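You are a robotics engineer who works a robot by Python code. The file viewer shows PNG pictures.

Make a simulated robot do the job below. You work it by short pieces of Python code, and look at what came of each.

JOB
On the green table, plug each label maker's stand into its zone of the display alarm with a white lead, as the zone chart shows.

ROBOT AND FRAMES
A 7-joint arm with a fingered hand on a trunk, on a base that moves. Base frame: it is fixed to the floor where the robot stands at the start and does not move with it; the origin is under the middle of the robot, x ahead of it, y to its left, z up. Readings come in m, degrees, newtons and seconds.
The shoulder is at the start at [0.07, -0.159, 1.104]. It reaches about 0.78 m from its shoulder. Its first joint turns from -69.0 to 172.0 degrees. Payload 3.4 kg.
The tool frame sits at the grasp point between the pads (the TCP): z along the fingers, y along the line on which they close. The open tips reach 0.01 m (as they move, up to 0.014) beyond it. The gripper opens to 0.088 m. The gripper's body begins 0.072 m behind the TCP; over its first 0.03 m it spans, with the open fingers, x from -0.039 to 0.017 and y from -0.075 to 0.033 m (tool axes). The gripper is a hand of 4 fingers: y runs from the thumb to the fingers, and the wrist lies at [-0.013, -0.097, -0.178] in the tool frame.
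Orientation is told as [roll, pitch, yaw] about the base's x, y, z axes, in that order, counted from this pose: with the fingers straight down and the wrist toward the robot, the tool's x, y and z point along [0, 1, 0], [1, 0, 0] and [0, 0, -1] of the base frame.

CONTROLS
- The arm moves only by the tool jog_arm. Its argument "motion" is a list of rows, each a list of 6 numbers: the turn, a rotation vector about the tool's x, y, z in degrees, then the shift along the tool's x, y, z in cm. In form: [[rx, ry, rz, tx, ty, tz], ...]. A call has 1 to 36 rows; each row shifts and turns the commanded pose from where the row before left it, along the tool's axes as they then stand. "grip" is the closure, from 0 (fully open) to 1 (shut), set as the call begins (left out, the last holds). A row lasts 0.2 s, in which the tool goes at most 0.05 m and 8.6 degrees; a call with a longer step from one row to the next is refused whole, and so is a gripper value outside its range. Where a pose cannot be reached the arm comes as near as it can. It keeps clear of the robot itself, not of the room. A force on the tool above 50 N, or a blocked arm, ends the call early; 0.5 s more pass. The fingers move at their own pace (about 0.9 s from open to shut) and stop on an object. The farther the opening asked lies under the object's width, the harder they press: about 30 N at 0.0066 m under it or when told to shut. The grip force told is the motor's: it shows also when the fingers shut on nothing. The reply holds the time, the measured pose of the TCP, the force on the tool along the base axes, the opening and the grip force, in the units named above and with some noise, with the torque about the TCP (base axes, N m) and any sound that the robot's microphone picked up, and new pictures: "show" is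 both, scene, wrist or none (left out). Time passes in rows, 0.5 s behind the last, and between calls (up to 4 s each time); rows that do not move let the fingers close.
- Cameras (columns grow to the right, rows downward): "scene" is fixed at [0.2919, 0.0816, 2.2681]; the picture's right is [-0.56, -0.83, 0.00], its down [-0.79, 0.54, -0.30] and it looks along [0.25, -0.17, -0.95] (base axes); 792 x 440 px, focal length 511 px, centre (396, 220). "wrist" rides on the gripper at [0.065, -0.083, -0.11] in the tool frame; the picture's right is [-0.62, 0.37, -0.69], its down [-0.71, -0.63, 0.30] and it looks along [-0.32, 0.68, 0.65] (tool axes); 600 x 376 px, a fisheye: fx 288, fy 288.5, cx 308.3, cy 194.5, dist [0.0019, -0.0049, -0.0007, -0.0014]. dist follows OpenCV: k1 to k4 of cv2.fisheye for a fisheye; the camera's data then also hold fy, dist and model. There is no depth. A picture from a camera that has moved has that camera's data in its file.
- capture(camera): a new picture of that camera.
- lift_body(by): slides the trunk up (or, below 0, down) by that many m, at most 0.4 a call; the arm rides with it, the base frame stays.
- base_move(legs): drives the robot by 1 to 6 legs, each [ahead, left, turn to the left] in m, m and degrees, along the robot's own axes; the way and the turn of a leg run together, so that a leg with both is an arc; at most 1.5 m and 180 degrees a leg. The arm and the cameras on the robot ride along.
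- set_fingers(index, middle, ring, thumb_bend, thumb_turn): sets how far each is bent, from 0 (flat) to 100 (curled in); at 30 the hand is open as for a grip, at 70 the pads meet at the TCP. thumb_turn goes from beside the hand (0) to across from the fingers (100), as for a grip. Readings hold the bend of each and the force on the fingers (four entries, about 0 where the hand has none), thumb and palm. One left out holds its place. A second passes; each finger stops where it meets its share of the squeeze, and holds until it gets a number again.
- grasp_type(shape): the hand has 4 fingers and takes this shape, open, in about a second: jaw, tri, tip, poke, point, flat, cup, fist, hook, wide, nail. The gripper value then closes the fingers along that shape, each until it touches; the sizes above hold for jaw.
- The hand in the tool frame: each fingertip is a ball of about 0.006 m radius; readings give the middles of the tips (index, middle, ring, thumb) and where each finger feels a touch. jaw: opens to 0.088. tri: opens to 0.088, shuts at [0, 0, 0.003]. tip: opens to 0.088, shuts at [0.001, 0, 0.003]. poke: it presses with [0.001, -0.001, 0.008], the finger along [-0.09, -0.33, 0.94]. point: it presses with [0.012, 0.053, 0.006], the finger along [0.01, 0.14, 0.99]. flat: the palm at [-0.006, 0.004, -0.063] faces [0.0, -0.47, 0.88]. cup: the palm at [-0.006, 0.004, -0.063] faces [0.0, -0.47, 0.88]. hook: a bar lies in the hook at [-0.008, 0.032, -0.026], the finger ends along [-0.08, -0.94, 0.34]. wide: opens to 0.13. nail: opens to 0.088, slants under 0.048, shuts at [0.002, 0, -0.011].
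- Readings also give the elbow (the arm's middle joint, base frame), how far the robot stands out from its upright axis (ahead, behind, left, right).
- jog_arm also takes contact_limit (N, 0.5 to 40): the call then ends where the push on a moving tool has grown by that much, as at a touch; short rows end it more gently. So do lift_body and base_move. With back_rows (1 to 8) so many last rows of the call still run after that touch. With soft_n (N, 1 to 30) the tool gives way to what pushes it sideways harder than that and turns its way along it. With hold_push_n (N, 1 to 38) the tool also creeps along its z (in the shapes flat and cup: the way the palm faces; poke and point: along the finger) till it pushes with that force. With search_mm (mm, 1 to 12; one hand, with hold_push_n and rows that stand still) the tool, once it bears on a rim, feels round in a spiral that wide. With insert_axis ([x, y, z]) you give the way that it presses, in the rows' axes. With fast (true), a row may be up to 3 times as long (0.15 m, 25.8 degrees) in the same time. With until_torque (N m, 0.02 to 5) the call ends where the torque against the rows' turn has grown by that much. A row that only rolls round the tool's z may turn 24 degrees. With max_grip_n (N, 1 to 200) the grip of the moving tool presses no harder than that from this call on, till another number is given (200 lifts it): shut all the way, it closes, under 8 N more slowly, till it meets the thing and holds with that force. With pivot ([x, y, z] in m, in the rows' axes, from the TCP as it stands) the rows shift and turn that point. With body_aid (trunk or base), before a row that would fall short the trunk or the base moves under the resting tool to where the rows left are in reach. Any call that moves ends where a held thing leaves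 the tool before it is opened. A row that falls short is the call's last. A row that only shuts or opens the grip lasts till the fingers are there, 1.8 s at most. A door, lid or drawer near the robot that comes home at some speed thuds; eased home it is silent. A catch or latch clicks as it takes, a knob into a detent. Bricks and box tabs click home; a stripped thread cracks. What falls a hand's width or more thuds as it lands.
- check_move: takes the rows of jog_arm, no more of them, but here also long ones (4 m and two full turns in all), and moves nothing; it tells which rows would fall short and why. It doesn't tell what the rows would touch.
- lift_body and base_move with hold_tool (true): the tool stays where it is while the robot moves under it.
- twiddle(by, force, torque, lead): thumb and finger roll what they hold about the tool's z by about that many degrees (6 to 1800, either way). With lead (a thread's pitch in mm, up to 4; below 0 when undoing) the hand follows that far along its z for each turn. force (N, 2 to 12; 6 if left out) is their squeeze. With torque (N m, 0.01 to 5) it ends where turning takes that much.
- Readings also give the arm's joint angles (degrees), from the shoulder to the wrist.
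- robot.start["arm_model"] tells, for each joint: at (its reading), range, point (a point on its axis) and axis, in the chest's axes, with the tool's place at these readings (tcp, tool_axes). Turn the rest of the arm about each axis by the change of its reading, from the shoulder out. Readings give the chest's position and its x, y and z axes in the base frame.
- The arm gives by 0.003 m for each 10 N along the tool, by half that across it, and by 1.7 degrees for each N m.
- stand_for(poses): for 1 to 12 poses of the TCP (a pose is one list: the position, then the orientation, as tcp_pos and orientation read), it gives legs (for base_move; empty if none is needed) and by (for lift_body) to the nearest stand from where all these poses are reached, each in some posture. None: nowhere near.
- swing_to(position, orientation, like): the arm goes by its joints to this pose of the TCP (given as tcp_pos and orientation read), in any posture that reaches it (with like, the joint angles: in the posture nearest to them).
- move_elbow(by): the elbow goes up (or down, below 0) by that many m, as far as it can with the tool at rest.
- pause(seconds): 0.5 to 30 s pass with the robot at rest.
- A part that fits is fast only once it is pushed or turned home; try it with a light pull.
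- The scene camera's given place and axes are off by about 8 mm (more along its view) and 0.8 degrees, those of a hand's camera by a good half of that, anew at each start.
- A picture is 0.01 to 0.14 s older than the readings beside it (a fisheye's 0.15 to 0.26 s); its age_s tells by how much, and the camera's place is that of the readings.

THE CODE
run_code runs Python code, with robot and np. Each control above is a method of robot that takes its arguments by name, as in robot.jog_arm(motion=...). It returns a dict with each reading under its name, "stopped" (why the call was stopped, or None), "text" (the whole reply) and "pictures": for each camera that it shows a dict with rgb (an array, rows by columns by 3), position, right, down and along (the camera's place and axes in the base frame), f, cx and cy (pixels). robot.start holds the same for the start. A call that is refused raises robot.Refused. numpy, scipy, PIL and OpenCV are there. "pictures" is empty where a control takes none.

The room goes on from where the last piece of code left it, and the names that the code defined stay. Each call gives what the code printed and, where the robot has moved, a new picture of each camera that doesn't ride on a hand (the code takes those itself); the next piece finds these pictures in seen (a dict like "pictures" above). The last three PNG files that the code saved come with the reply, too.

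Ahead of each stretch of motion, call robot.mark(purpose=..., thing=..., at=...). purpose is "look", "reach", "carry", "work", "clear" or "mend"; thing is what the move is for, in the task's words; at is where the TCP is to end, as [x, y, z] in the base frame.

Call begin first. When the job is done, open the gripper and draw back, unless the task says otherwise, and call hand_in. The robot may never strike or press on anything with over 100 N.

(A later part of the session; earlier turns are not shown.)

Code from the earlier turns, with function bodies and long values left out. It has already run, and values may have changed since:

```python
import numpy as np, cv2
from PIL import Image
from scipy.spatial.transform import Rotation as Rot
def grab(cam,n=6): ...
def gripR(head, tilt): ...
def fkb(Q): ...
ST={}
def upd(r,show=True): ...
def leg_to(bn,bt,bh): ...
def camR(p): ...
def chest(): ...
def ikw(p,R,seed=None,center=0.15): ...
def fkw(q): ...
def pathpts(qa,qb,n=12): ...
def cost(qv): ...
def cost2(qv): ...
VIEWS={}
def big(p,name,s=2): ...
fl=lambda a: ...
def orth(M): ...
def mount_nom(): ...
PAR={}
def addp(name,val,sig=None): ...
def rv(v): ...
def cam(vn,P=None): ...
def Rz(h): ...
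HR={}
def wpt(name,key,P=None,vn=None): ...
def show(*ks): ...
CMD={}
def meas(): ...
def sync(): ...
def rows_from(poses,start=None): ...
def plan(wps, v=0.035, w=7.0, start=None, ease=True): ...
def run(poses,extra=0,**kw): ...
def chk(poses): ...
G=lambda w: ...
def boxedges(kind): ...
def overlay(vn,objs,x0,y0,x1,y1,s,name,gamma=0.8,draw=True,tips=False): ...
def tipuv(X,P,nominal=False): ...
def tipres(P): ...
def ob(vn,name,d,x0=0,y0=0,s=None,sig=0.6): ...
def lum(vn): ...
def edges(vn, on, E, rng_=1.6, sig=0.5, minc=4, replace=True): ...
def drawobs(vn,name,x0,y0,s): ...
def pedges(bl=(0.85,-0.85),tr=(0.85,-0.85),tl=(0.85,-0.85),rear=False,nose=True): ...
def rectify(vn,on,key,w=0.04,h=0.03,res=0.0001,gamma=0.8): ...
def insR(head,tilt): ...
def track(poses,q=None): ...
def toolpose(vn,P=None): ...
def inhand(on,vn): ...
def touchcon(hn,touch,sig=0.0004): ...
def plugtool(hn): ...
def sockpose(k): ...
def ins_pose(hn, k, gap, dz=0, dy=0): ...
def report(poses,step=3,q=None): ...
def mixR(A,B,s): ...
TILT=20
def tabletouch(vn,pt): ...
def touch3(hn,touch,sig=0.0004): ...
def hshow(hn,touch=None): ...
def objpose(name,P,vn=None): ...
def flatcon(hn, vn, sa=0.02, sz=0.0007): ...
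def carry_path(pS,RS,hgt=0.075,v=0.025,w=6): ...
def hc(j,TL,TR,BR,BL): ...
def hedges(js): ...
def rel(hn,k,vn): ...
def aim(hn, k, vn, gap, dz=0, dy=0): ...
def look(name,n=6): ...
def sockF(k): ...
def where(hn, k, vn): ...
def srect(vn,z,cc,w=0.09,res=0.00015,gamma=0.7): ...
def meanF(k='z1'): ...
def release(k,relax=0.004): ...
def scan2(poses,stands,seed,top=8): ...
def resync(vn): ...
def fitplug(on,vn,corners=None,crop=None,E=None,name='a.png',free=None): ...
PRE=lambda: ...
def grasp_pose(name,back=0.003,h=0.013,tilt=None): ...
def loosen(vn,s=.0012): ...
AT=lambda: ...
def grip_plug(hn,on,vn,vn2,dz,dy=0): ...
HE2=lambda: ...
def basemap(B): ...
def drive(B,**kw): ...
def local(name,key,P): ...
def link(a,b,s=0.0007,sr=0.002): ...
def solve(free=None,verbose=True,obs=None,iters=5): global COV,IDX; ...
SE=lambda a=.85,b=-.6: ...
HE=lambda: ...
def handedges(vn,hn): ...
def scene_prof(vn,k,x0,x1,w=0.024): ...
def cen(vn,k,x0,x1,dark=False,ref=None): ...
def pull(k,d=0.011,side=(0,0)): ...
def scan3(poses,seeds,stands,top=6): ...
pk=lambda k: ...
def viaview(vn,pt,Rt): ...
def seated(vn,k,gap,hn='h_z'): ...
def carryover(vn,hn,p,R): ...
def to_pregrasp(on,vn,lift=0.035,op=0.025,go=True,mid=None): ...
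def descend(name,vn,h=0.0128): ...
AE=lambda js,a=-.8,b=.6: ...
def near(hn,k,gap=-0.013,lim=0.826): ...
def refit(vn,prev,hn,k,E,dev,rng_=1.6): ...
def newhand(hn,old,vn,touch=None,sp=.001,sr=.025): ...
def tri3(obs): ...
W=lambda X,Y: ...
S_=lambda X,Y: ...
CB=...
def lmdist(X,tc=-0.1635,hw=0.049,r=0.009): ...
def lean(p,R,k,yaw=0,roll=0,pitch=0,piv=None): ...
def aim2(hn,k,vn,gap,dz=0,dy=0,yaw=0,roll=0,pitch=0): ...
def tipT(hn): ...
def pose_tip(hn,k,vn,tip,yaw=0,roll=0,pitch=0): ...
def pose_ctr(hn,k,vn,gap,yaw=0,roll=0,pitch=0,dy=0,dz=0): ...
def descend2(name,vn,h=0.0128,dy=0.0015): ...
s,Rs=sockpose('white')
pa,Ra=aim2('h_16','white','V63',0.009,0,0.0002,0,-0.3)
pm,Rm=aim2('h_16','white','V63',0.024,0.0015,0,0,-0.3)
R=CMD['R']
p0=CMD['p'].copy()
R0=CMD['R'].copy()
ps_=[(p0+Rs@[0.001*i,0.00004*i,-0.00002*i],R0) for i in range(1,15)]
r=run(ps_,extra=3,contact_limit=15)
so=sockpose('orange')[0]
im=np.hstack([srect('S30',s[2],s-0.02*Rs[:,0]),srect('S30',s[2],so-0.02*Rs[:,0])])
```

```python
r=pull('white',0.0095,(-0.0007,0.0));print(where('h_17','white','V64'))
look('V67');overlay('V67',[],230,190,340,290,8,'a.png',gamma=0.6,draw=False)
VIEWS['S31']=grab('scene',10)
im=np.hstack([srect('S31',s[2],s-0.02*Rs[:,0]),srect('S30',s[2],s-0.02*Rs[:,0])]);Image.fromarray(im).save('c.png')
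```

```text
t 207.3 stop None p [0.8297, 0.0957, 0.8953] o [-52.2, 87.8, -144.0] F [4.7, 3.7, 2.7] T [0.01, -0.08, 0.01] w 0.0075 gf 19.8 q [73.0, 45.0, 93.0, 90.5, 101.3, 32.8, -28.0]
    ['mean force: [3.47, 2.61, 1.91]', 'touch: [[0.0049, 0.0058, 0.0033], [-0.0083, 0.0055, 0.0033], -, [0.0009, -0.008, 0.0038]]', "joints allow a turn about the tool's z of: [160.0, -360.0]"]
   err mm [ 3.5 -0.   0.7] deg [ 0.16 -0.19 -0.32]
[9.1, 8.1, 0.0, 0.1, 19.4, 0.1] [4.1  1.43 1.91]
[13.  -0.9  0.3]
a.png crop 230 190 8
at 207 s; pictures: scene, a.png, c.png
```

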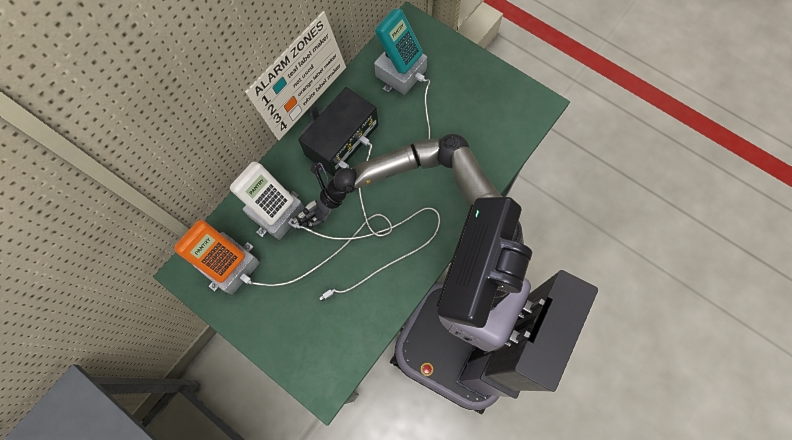

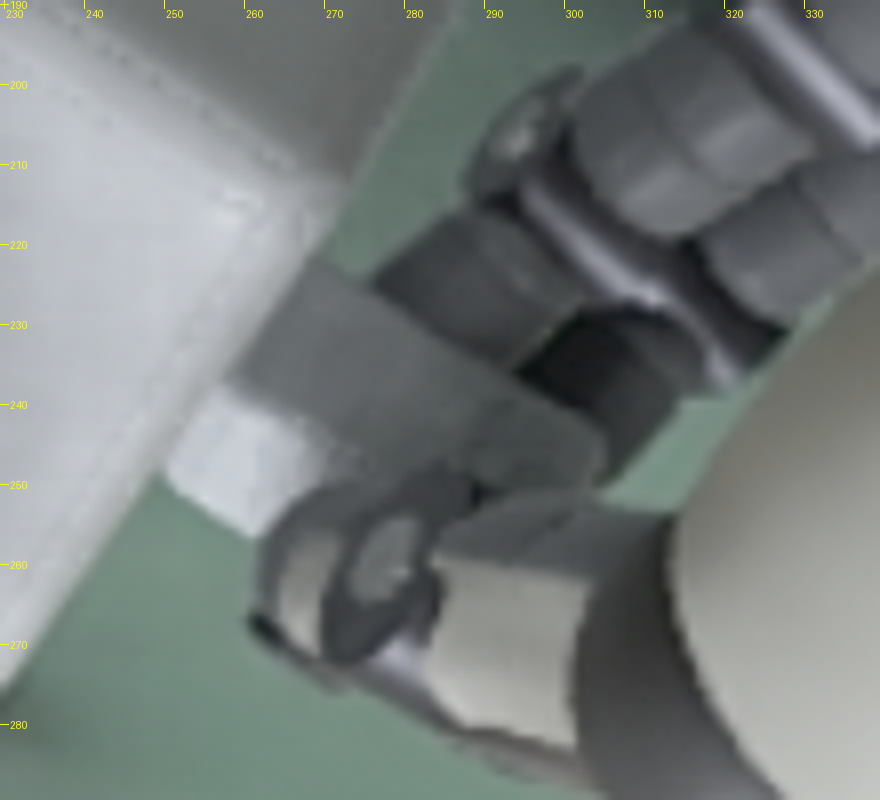

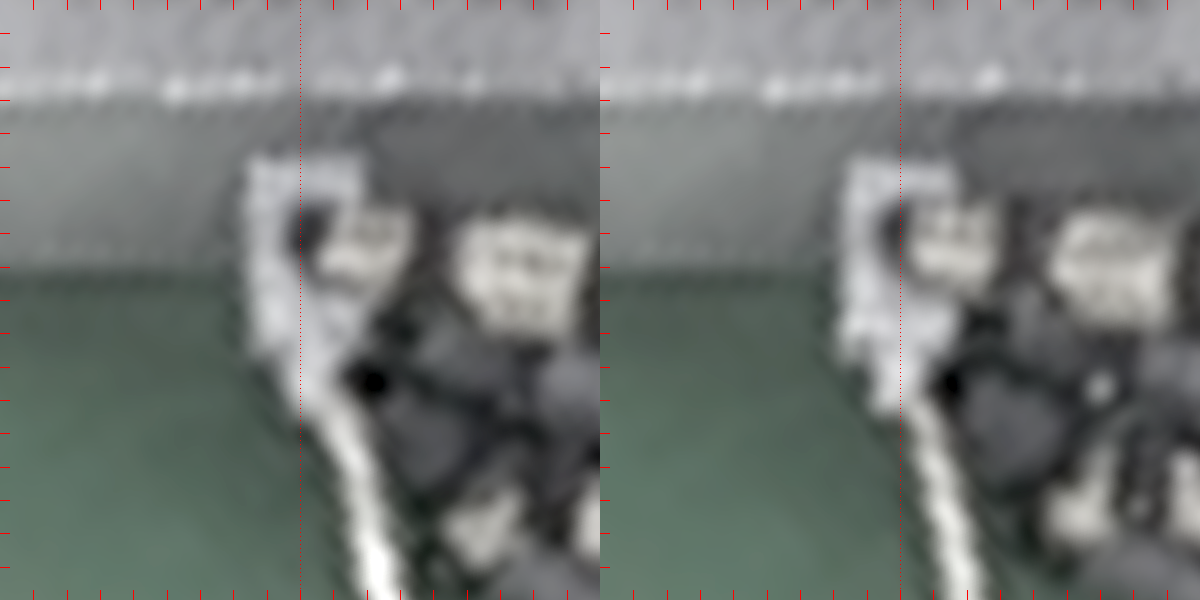

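```python
p0=CMD['p']+Rs[:,0]*0.003;R0=CMD['R']
rel_=[(p0,R0)]*3+[(p0+Rs@d,lean(p0,R0,'white',y,ro)[1]) for d,y,ro in(([-.002,-.004,0],0,-0.3),([-.006,-.012,.0005],-0.5,-1),([-.011,-.019,.004],-1,-2.5),([-.017,-.024,.016],-1,-5),([-.026,-.026,.034],0,-9))]
pg,Rg=grasp_pose('A2b');pp=pg+[0,0,0.045]-0.008*Rg[:,0]*[1,1,0];p1,R1=rel_[-1]
mid=[(p1+np.array([-0.035,0.002,0.022]),mixR(R1,Rg,0.16)),(p1+(pp-p1)*0.68+[0,0,0.035],mixR(R1,Rg,0.68))]
ps_=plan(mid+[(pp,Rg)],v=0.032,w=7,start=rel_[-1]);report(rel_+ps_,4);t=chk(rel_+ps_)
cl=[round(1000*lmdist(p+[0,0,-0.005]+CB@R.T)) for p,R in rel_+ps_];print(cl)
if 'every row' in t and min(cl)>30:
    robot.mark(purpose='clear',thing="seated plug in the white label maker's stand",at=fl(rel_[-1][0]))
    r=run(rel_,grip=G(0.025));print(r['finger forces'])
    if not r['stopped']:
        robot.mark(purpose='reach',thing='other plug of the third white lead',at=fl(pg))
        r=run(ps_,extra=2);print(r['fingertips'])
        look('V68');resync('V68');addp('A2c',PAR['A2b'].copy(),[.02,.02,.3]);addp('v_V68',PAR['v_V60'].copy(),[.0012]*3+[.003]*3)
        overlay('V68',['A2c'],195,195,315,310,9,'a.png',tips=True);big(VIEWS['V68'],'b.png')
```

```text
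0 [0.8291 0.0967 0.8946] n0.818 t-0.169 hand zmin 0.010 nmax 0.843 [ 73.  45.  93.  90. 102.  33. -29.] 0.0 elb [ 0.71 -0.35  1.05]
4 [0.827  0.0834 0.8951] n0.811 t-0.181 hand zmin 0.012 nmax 0.836 [ 76.  48.  90.  93. 102.  32. -27.] 0.0 elb [ 0.71 -0.36  1.06]
8 [0.8071 0.064  0.9327] n0.786 t-0.193 hand zmin 0.057 nmax 0.813 [ 88.  51.  84. 103.  95.  41. -15.] 0.0 elb [ 0.71 -0.37  1.1 ]
12 [0.7551 0.0701 0.9505] n0.739 t-0.171 hand zmin 0.090 nmax 0.760 [ 99.  47.  79. 112.  84.  52. -16.] 0.0 elb [ 0.71 -0.35  1.14]
16 [0.7047 0.0898 0.9501] n0.697 t-0.136 hand zmin 0.110 nmax 0.727 [107.  35.  73. 117.  75.  62. -19.] 0.0 elb [ 0.71 -0.3   1.17]
20 [0.6532 0.107  0.9417] n0.654 t-0.103 hand zmin 0.121 nmax 0.688 [114.  19.  69. 119.  70.  71. -23.] 0.0 elb [ 0.69 -0.23  1.21]
24 [0.6123 0.1176 0.908 ] n0.618 t-0.081 hand zmin 0.099 nmax 0.650 [116.   3.  64. 119.  64.  77. -24.] 0.0 elb [ 0.66 -0.16  1.22]
24 [0.6123 0.1176 0.908 ] n0.618 t-0.081 hand zmin 0.099 nmax 0.650 [116.   3.  64. 119.  64.  77. -24.] 0.0 elb [ 0.66 -0.16  1.22]
25 every row is in reach
fingertips at the last pose, as now bent (base frame): [[0.622, 0.124, 0.905], [0.622, 0.112, 0.901], [0.609, 0.079, 0.951], [0.602, 0.12, 0.904]]
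[74, 74, 74, 78, 86, 94, 100, 106, 106, 108, 113, 120, 129, 143, 159, 175, 191, 208, 225, 244, 260, 274, 290, 303, 310]
t 209.5 stop None p [0.8128, 0.0624, 0.927] o [5.2, 80.1, -86.6] F [-0.1, 0.1, 0.4] T [-0.02, 0.01, 0.0] w 0.0265 gf 0.1 q [82.6, 51.1, 89.1, 101.4, 93.5, 42.2, -15.2]
    ["joints allow a turn about the tool's z of: [170.0, -360.0]"]
   err mm [ 0.5 -1.6 -1.6] deg [ 0.15  0.16 -0.15]
[0.0, 0.1, 0.0, 0.0, 0.0, 0.1]
t 213.9 stop None p [0.6125, 0.1187, 0.9079] o [20.0, 0.2, -0.5] F [-0.3, -0.1, 0.2] T [0.01, -0.01, -0.01] w 0.0265 gf 0.1 q [107.2, 6.8, 70.1, 118.2, 59.1, 84.9, -28.6]
    ['mean force: [0.13, 0.05, 0.1]', "joints allow a turn about the tool's z of: [250.0, -290.0]"]
   err mm [ 0.2  1.1 -0.1] deg [ 0.    0.2  -0.13]
[[0.0071, 0.0186, 0.0029], [-0.0074, 0.0175, 0.0035], [-0.0209, -0.006, -0.0472], [-0.0003, -0.0193, 0.0019]]
a.png crop 195 195 9
at 214 s; pictures: scene, a.png, b.png
```

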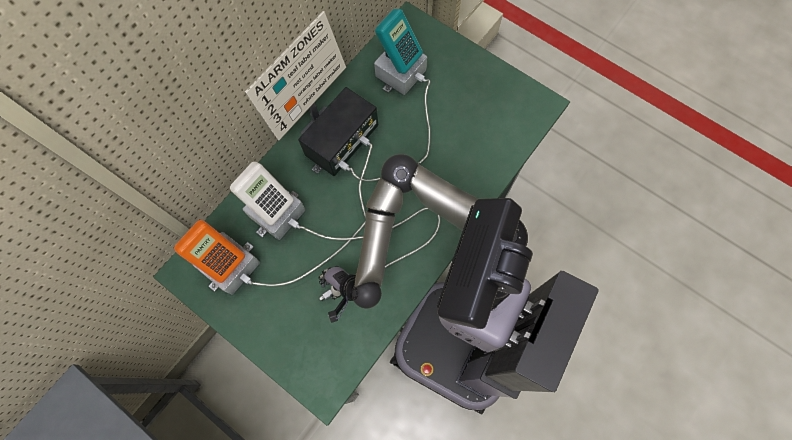

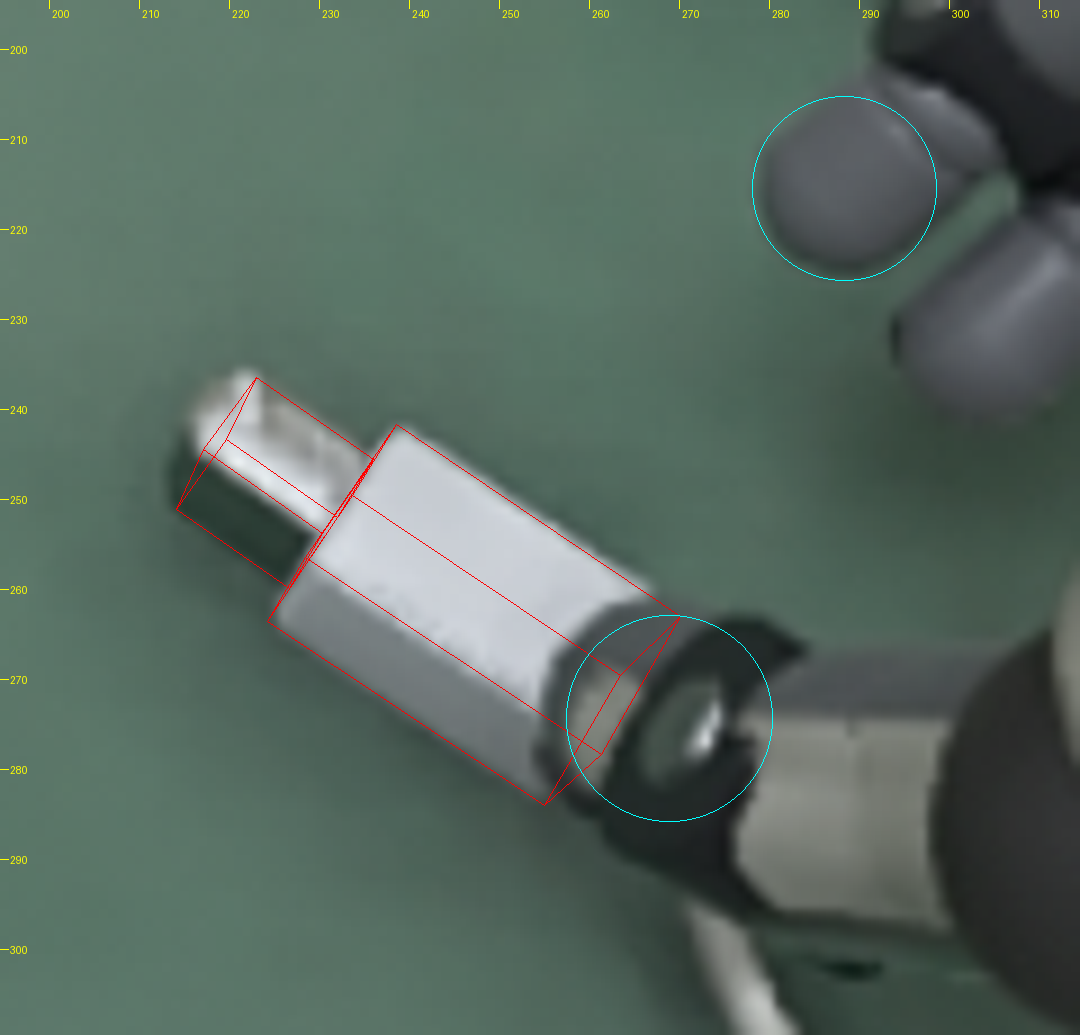

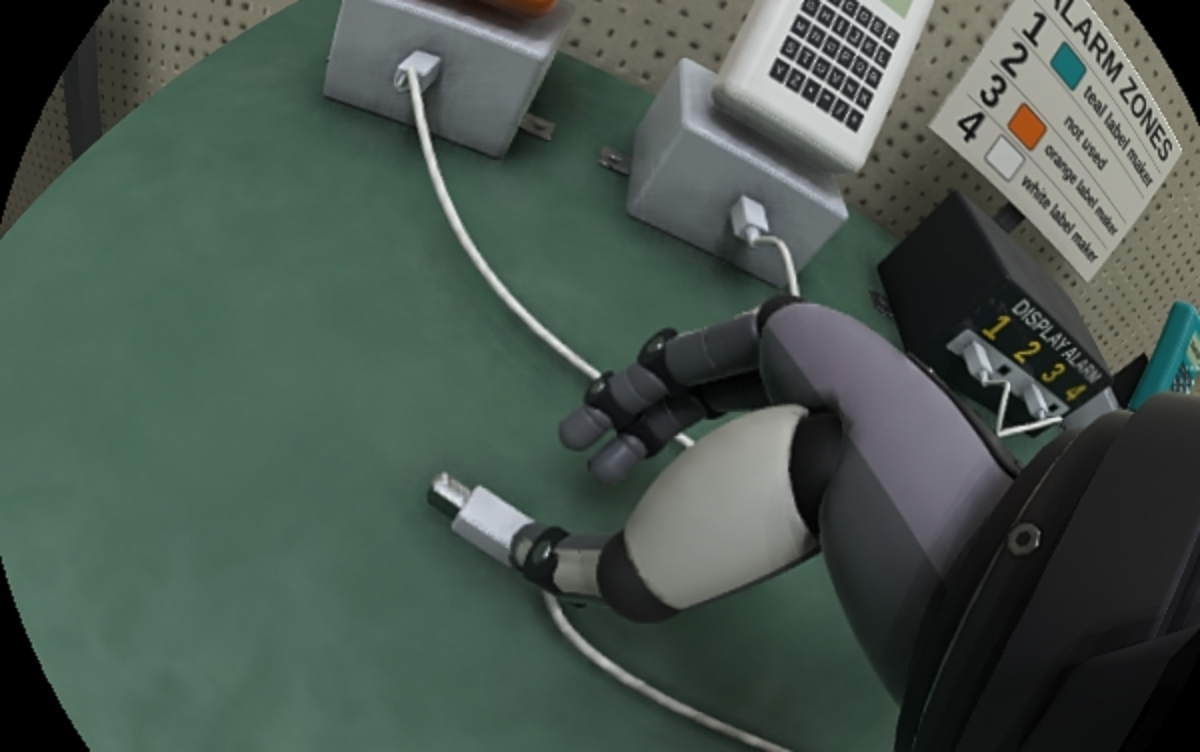

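```python
fitplug('A2c','V68',None,None,PRE(),name='c.png');print(PAR['A2c'],PAR['v_V68'])
r=descend2('A2c','V68',h=0.0117,dy=0.001)
look('V69');resync('V69');addp('v_V69',PAR['v_V68'].copy(),[.002]*3+[.003]*3);loosen('V69',.002);link('V68','V69')
for it in range(3):
    edges('V69','A2c',AT(),rng_=2.5 if it==0 else 1.6);solve(['A2c','v_V68','v_V69'],verbose=it==2)
p,R=inhand('A2c','V69');print(p,np.degrees(Rot.from_matrix(gripR(0,TILT)@R).as_rotvec()),toolpose('V69')[0])
overlay('V69',['A2c'],225,180,335,290,9,'a.png',tips=True);drawobs('V69','a.png',225,180,9)
```

```text
V68/A2c:0.9
c.png crop 192 219 9
[0.6121 0.129  1.5715] [-0.0002  0.0002 -0.0023 -0.0014  0.0042 -0.0003]
[0.6133 0.1246 0.864 ]
t 216.4 stop None p [0.6134, 0.1235, 0.8623] o [20.1, -0.5, 0.1] F [0.7, 0.2, 3.0] T [-0.03, -0.05, 0.0] w 0.0265 gf 0.1 q [102.5, 3.8, 65.0, 115.0, 52.8, 82.8, -26.0]
    ['touch: [-, [-0.0106, 0.017, 0.01], -, -]', "joints allow a turn about the tool's z of: [250.0, -290.0]"]
   err mm [ 0.1 -1.1 -1.7] deg [ 0.02 -0.26  0.04]
[0.0, 2.1, 0.0, 0.0, 0.0, 0.0] [[0.0071, 0.0186, 0.0029], [-0.0074, 0.0175, 0.0035], [-0.0209, -0.006, -0.0472], [-0.0003, -0.0193, 0.0019]]
V68/A2c:0.9 V69/A2c:1.3 lV68V69:0.5
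[ 0.0025 -0.0019  0.0051] [ 0.3122  0.0527 -0.4776] [0.6142 0.1248 0.8617]
a.png crop 225 180 9
at 216 s; pictures: scene, c.png, a.png
```

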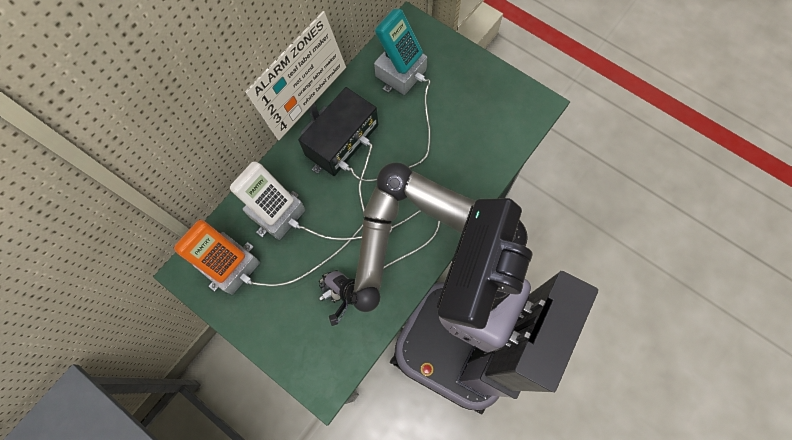

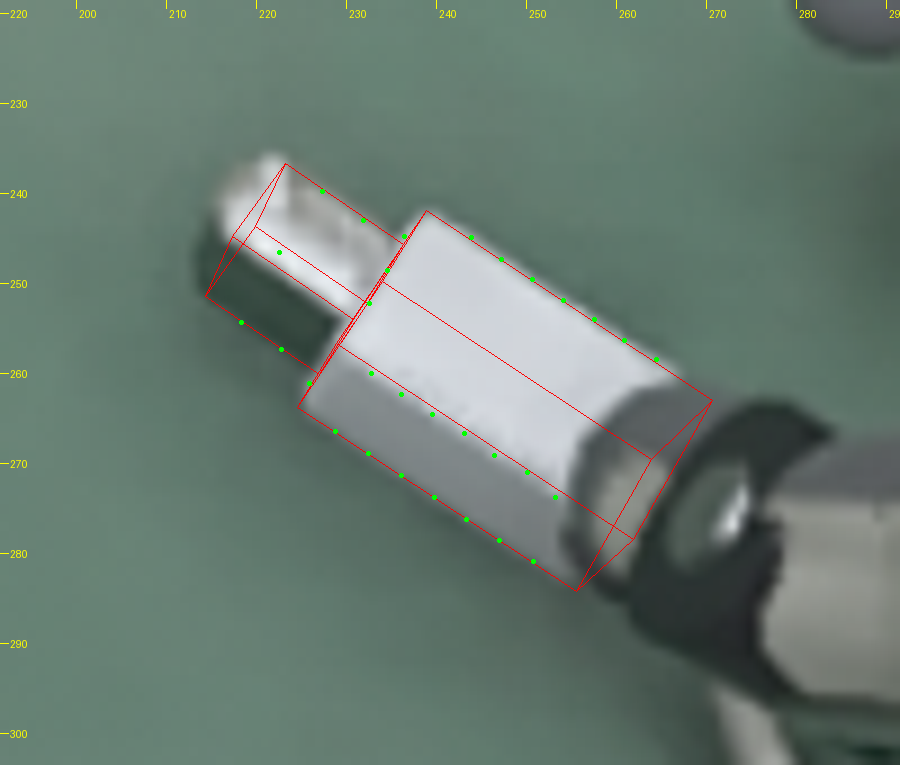

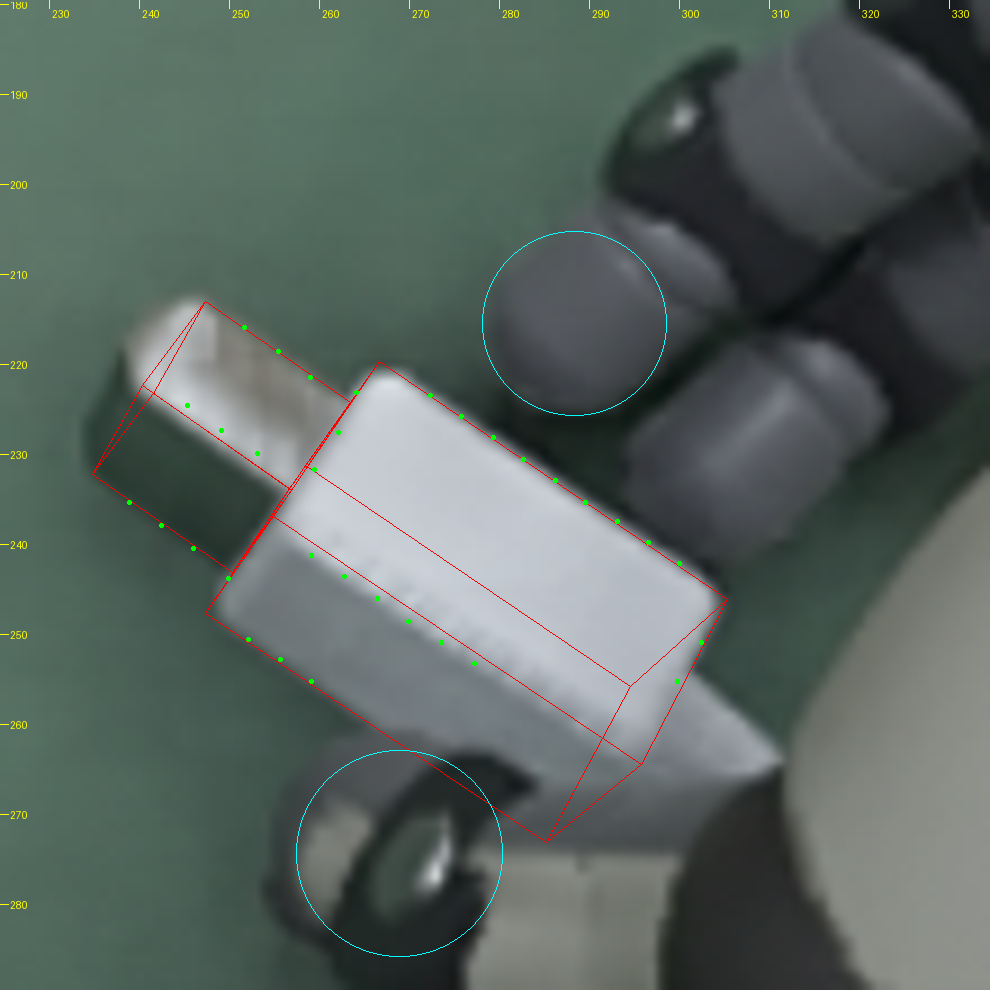

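```python
r=run([(CMD['p']-0.001*CMD['R'][:,1]-0.0004*CMD['R'][:,0]*[1,1,0]+[0,0,0.0002],CMD['R'])],extra=5,grip=1.0,max_grip_n=20)
print(r['finger forces'],r['fingertips']);look('V70');resync('V70')
HR['h_18']=gripR(0,TILT).T.copy();addp('h_18',PAR['h_10'].copy(),[.004]*3+[.1]*3)
addp('v_V70',PAR['v_V69'].copy(),[.0012]*3+[.003]*3)
overlay('V70',['h_18'],225,180,335,290,10,'b.png',tips=True)
```

```text
t 218.2 stop None p [0.6131, 0.124, 0.863] o [20.1, -0.4, 0.1] F [-0.6, -0.2, 0.7] T [0.03, 0.0, -0.01] w 0.0106 gf 14.1 q [102.5, 3.8, 65.0, 115.1, 52.9, 82.9, -25.9]
    ['mean force: [0.2, -0.18, 1.32]', 'touch: [[0.0072, 0.0043, 0.0032], [-0.0078, 0.0056, 0.003], -, [0.001, -0.0076, 0.0022]]', "joints allow a turn about the tool's z of: [250.0, -290.0]"]
   err mm [ 0.2 -0.2  0.2] deg [-0.    0.07  0.02]
[6.3, 6.4, 0.0, 0.0, 12.1, 0.0] [[0.0073, 0.0091, 0.0025], [-0.0078, 0.0088, 0.0031], [-0.0203, -0.0069, -0.0523], [-0.0002, -0.0116, 0.0018]]
b.png crop 225 180 10
at 218 s; pictures: scene, b.png
```

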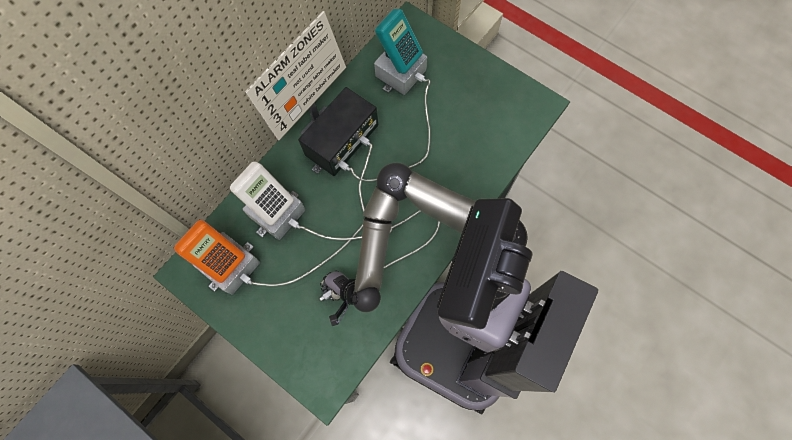

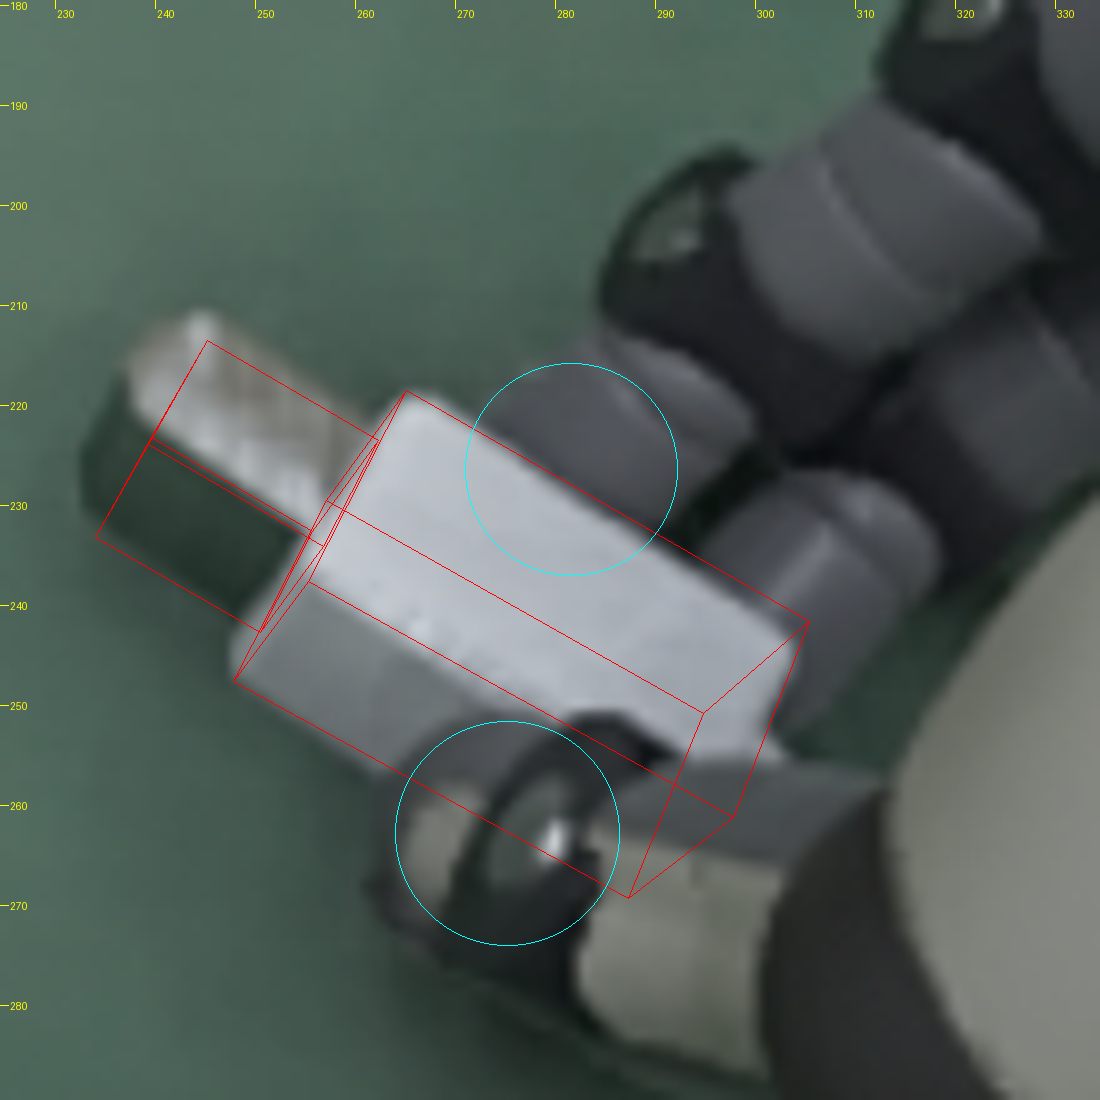

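```python
touch3('h_18',ST['touch']); flatcon('h_18','V70',sz=0.001)
fitplug('h_18','V70',dict(FRT=(408,377),FLT=(305,575),FLB=(225,660),RRT=(802,640)),(225,180,10),HE2(),free=['h_18']); hshow('h_18')
near('h_18','z4',lim=0.80)
p,R=ins_pose('h_18','z4',-0.015);print('teal clearance',lmdist(p+CB@R.T,tc=-0.766))
pS,RS=ins_pose('h_18','z4',0.046,0.018);p0,R0=CMD['p'],CMD['R']
ps_=carry_path(pS,RS,hgt=0.085);full=ps_+plan([ins_pose('h_18','z4',-0.02)],start=ps_[-1]);report(full,3);chk(full)
```

```text
V70/h_18:0.5 th_18:0.8 fh_18:1.0
a.png crop 220 200 9
h_18 pos [ 0.0037 -0.0015  0.0049] rot (roll,pitch,yaw) [-1.3 -1.4  2. ] contacts in plug [array([ 2.6, -6. ,  2.6]), array([-11.7,  -6.6,  -2. ]), array([-3.2,  6.2,  1.8])]
[ 0.068 -0.093 -0.124] n 0.846 t -0.686 z 0.978
[ 0.01   0.035 -0.04 ] n 0.813 t -0.585 z 0.854
[ 0.017  0.033 -0.075] n 0.809 t -0.620 z 0.855
teal clearance 0.022554408318958233
0 [0.6134 0.1236 0.8722] n0.621 t-0.075 hand zmin 0.063 nmax 0.653 [105.   4.  65. 116.  55.  82. -26.] 0.0 elb [ 0.68 -0.15  1.17]
3 [0.6275 0.1092 0.9193] n0.630 t-0.093 hand zmin 0.105 nmax 0.664 [111.  14.  69. 121.  63.  77. -24.] 0.0 elb [ 0.69 -0.2   1.2 ]
6 [0.6688 0.0467 0.9518] n0.650 t-0.166 hand zmin 0.126 nmax 0.686 [115.  38.  69. 131.  69.  68. -26.] 0.0 elb [ 0.7  -0.32  1.2 ]
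9 [ 0.7135 -0.0213  0.9634] n0.671 t-0.244 hand zmin 0.124 nmax 0.706 [115.  62.  68. 133.  78.  59. -37.] 0.0 elb [ 0.68 -0.42  1.16]
12 [ 0.7542 -0.0804  0.9594] n0.691 t-0.313 hand zmin 0.106 nmax 0.720 [112.  79.  67. 128.  92.  54. -51.] 0.0 elb [ 0.63 -0.49  1.13]
15 [ 0.7962 -0.1409  0.9502] n0.712 t-0.384 hand zmin 0.084 nmax 0.737 [109.  89.  67. 117. 110.  53. -67.] 0.0 elb [ 0.6  -0.51  1.11]
18 [ 0.8374 -0.2004  0.9381] n0.732 t-0.453 hand zmin 0.061 nmax 0.763 [107.  92.  64. 102. 129.  57. -80.] 0.0 elb [ 0.59 -0.52  1.1 ]
21 [ 0.8771 -0.2578  0.9172] n0.752 t-0.520 hand zmin 0.033 nmax 0.781 [103.  88.  61.  84. 147.  63. -92.] 0.0 elb [ 0.6  -0.51  1.1 ]
24 [ 0.9228 -0.2682  0.8986] n0.792 t-0.544 hand zmin 0.013 nmax 0.820 [ 90.  77.  66.  64. 159.  69. -99.] 0.0 elb [ 0.64 -0.48  1.1 ]
25 [ 0.9542 -0.2579  0.8896] n0.825 t-0.544 hand zmin 0.004 nmax 0.853 [  80.   68.   76.   50.  159.   74. -100.] 0.0 elb [ 0.67 -0.44  1.08]
26 every row is in reach
fingertips at the last pose, as now bent (base frame): [[0.96, -0.256, 0.88], [0.945, -0.256, 0.881], [0.932, -0.311, 0.896], [0.953, -0.257, 0.902]]
at 218 s; pictures: scene, a.png
```

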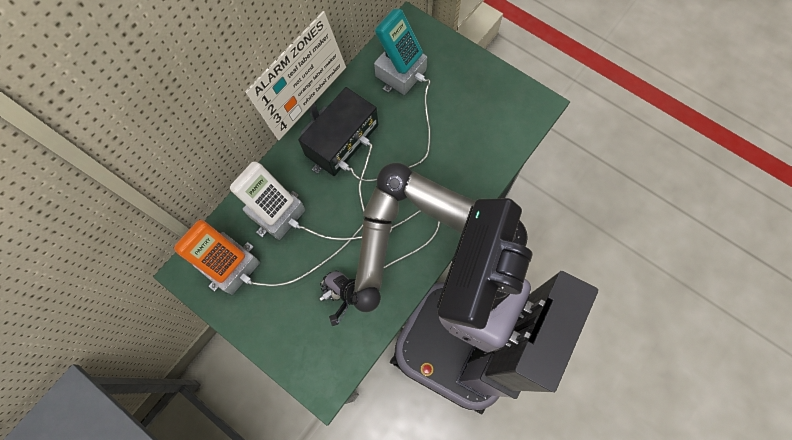

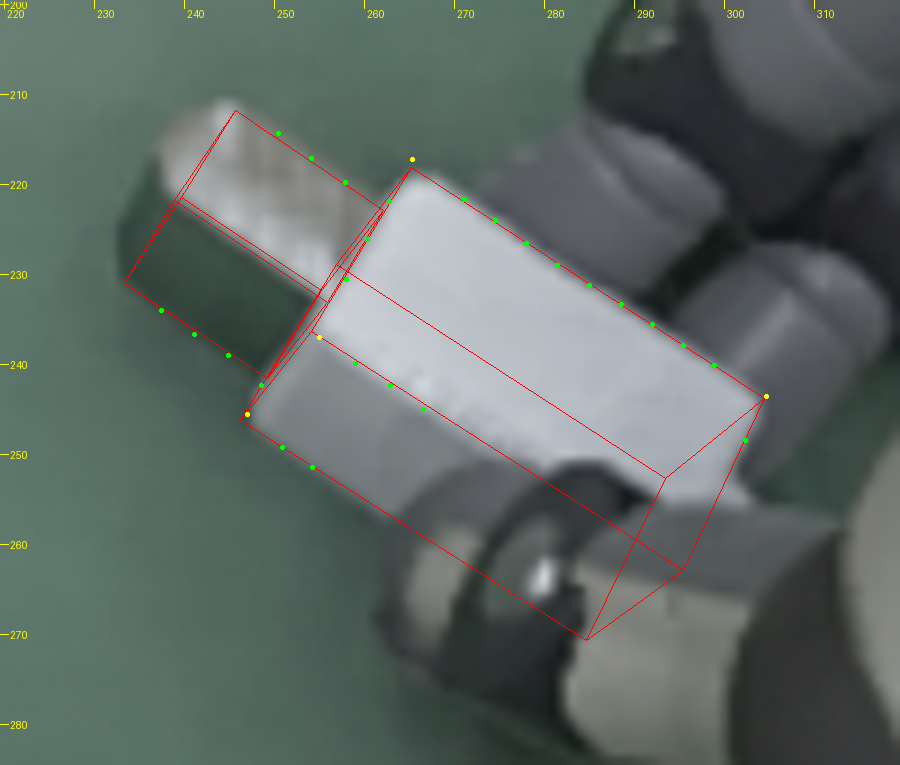

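```python
print([j['range'] for j in robot.start['arm_model']['joints']] if isinstance(robot.start['arm_model'],dict) and 'joints' in robot.start['arm_model'] else str(robot.start['arm_model'])[:600])
robot.mark(purpose='carry',thing='plug of the third white lead to zone 4 of the alarm',at=fl(ins_pose('h_18','z4',-0.013)[0]))
r=run(ps_,extra=2);print(r['finger forces'],r['touch'],r['elbow'])
look('V71');resync('V71');big(VIEWS['V71'],'b.png')
addp('v_V71',PAR['v_V42'].copy(),[.005]*3+[.003]*3);loosen('V71',.005)
overlay('V71',['al','h_18'],150,110,320,280,6,'a.png',gamma=0.6)
```

```text
{'at': [169.63, 10.52, -56.32, 89.73, 39.11, -59.47, -71.94], 'range': [[-66.0, 170.0], [-23.0, 147.0], [-147.0, 147.0], [2.0, 144.0], [-164.0, 164.0], [-115.0, 115.0], [-172.0, 172.0]], 'point': [[0.0699, -0.0905, 0.0004], [0.0699, -0.1571, 0.0005], [0.0847, -0.1723, 0.0817], [0.1342, -0.2312, 0.264], [0.1877, -0.3129, 0.2689], [0.2909, -0.4757, 0.2206], [0.324, -0.4758, 0.1767]], 'axis': [[0.0, -1.0, 0.0015], [0.9837, -0.0003, -0.1799], [0.1769, -0.1811, 0.9674], [0.8368, 0.5452, -0.0509], [0.519, -0.8194, -0.2434], [-0.7593, -0.3112, -0.5715], [0.6018, -0.0016, -0.7986]], 'slides': [False, 
t 224.3 stop None p [0.8896, -0.2787, 0.9069] o [-96.4, 87.6, 173.3] F [-0.6, 0.7, -0.6] T [0.03, 0.02, -0.05] w 0.0106 gf 14.1 q [95.9, 85.8, 63.6, 76.7, 152.9, 65.8, -94.6]
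    ['mean force: [-0.36, -0.35, -0.03]', 'touch: [[0.0069, 0.0056, 0.0036], [-0.0082, 0.0059, 0.0023], -, [0.0, -0.0087, 0.0026]]', "joints allow a turn about the tool's z of: [50.0, -40.0]"]
   err mm [-1.9 -0.2 -0.7] deg [-0.3   0.03  0.  ]
[6.2, 5.6, 0.0, 0.0, 11.3, 0.0] [[0.0069, 0.0056, 0.0036], [-0.0082, 0.0059, 0.0023], None, [0.0, -0.0087, 0.0026]] [0.6043, -0.5133, 1.102]
a.png crop 150 110 6
at 224 s; pictures: scene, b.png, a.png
```

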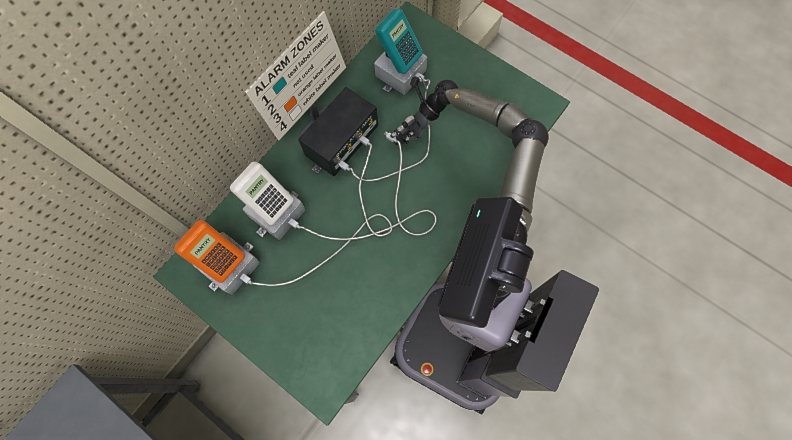

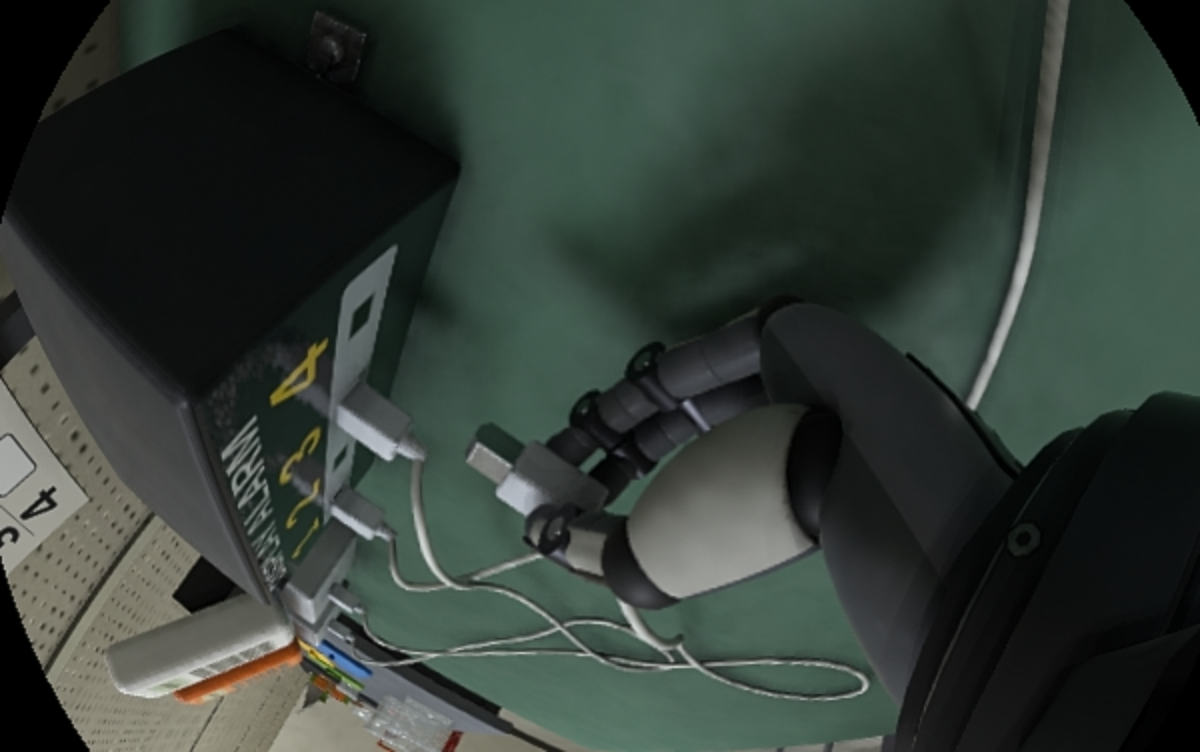

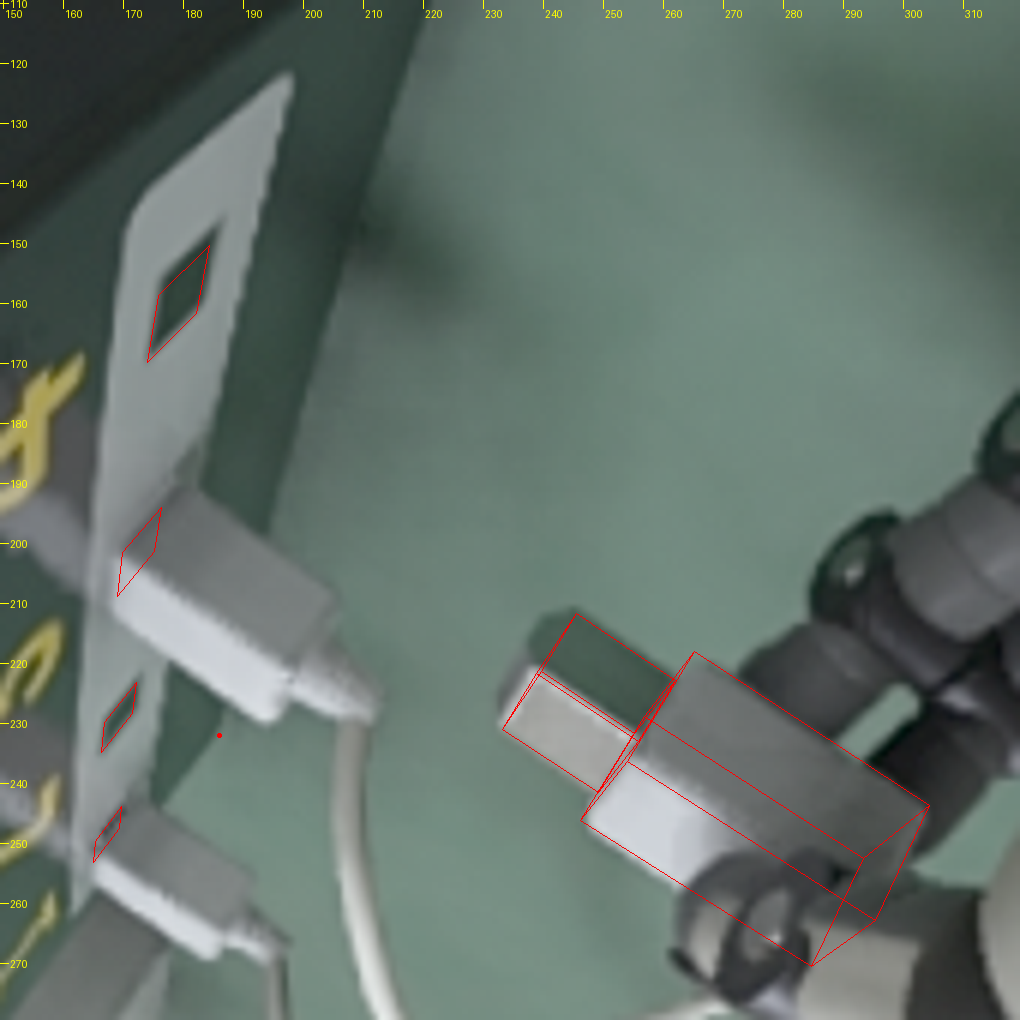

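```python
ob('V71','al',hc(4,(146,362),(162,275),(225,212),(203,302)),150,110,6,0.8)
solve(['v_V71'],verbose=False)
E4=hedges([4,2])+[(('p',0,-.85,1),('p',0,-.35,1),0),(('p',0,-.9,-1),('p',0,-.45,-1),0),(('p',0,-1,.6),('p',0,-1,-.6),0)]
for it in range(3):
    edges('V71','al',E4);solve(['v_V71'],verbose=it==2)
print(PAR['v_V71'])
newhand('h_19','h_18','V71',sp=.0008,sr=.02)
rel('h_19','z4','V71')
overlay('V71',['al','h_19'],150,110,320,280,6,'a.png',gamma=0.6);drawobs('V71','a.png',150,110,6)
VIEWS['S32']=grab('scene',10);s,Rs=sockpose('z4')
im=np.hstack([srect('S32',s[2]+0.012,s-0.05*Rs[:,0],w=0.12,res=0.0002),srect('S31',s[2],s-0.05*Rs[:,0],w=0.12,res=0.0002)]);Image.fromarray(im).save('c.png')
print('socket',cen('S31','z4',-0.002,0.002,dark=True),cen('S14','z4',-0.002,0.002,dark=True))
pa,Ra=aim2('h_19','z4','V71',0.010,0,0,0,-0.3)
pm,Rm=aim2('h_19','z4','V71',0.024,0.0015,0,0,-0.3)
ps_=plan([(pm,mixR(CMD['R'],Ra,0.8)),(pa,Ra)],v=0.005,w=2);full=ps_+plan([aim2('h_19','z4','V71',-0.019)],start=ps_[-1],v=0.004);report(full,3);chk(full)
```

```text
V71/al:0.7
[-0.0001  0.0038 -0.0065 -0.0007  0.0014 -0.0014]
V71/h_19:0.9 th_19:0.4
h_19 pos [ 0.0037 -0.0019  0.0046] rot (roll,pitch,yaw) [-0.4 -2.1  1.6] contacts in plug [array([ 2.5, -7.6,  1.9]), array([-12.3,  -7.4,  -1.5]), array([-4. ,  6.9,  0.8])]
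tip in socket frame mm [-46.73   3.26  10.62] rot [ 0.7  0.6 -0.8]
a.png crop 150 110 6
socket -0.75 -0.81
0 [ 0.8912 -0.2788  0.9057] n0.759 t-0.545 hand zmin 0.020 nmax 0.787 [ 94.  85.  65.  76. 154.  66. -95.] 0.0 elb [ 0.61 -0.51  1.1 ]
3 [ 0.9031 -0.2773  0.8999] n0.770 t-0.547 hand zmin 0.015 nmax 0.799 [ 87.  82.  71.  72. 154.  67. -97.] 0.0 elb [ 0.62 -0.5   1.1 ]
6 [ 0.9164 -0.2743  0.8966] n0.784 t-0.548 hand zmin 0.012 nmax 0.813 [ 79.  79.  80.  67. 153.  69. -97.] 0.0 elb [ 0.63 -0.49  1.09]
9 [ 0.9258 -0.2709  0.8957] n0.794 t-0.548 hand zmin 0.011 nmax 0.823 [ 72.  77.  90.  63. 150.  70. -96.] 0.0 elb [ 0.64 -0.48  1.08]
12 [ 0.9329 -0.2686  0.8957] n0.801 t-0.548 hand zmin 0.011 nmax 0.830 [ 67.  75.  97.  60. 148.  72. -95.] 0.0 elb [ 0.64 -0.48  1.07]
15 [ 0.9429 -0.2653  0.8957] n0.812 t-0.548 hand zmin 0.011 nmax 0.841 [ 65.  72. 102.  56. 145.  74. -94.] 0.0 elb [ 0.65 -0.47  1.07]
18 [ 0.9522 -0.2622  0.8957] n0.822 t-0.548 hand zmin 0.011 nmax 0.851 [ 63.  69. 106.  52. 143.  76. -94.] 0.0 elb [ 0.66 -0.46  1.06]
19 [ 0.9534 -0.2618  0.8957] n0.823 t-0.548 hand zmin 0.011 nmax 0.852 [ 63.  68. 107.  51. 142.  77. -94.] 0.0 elb [ 0.66 -0.46  1.06]
20 every row is in reach
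fingertips at the last pose, as now bent (base frame): [[0.961, -0.259, 0.888], [0.946, -0.259, 0.888], [0.934, -0.317, 0.901], [0.954, -0.26, 0.909]]
at 224 s; pictures: scene, a.png, c.png
```

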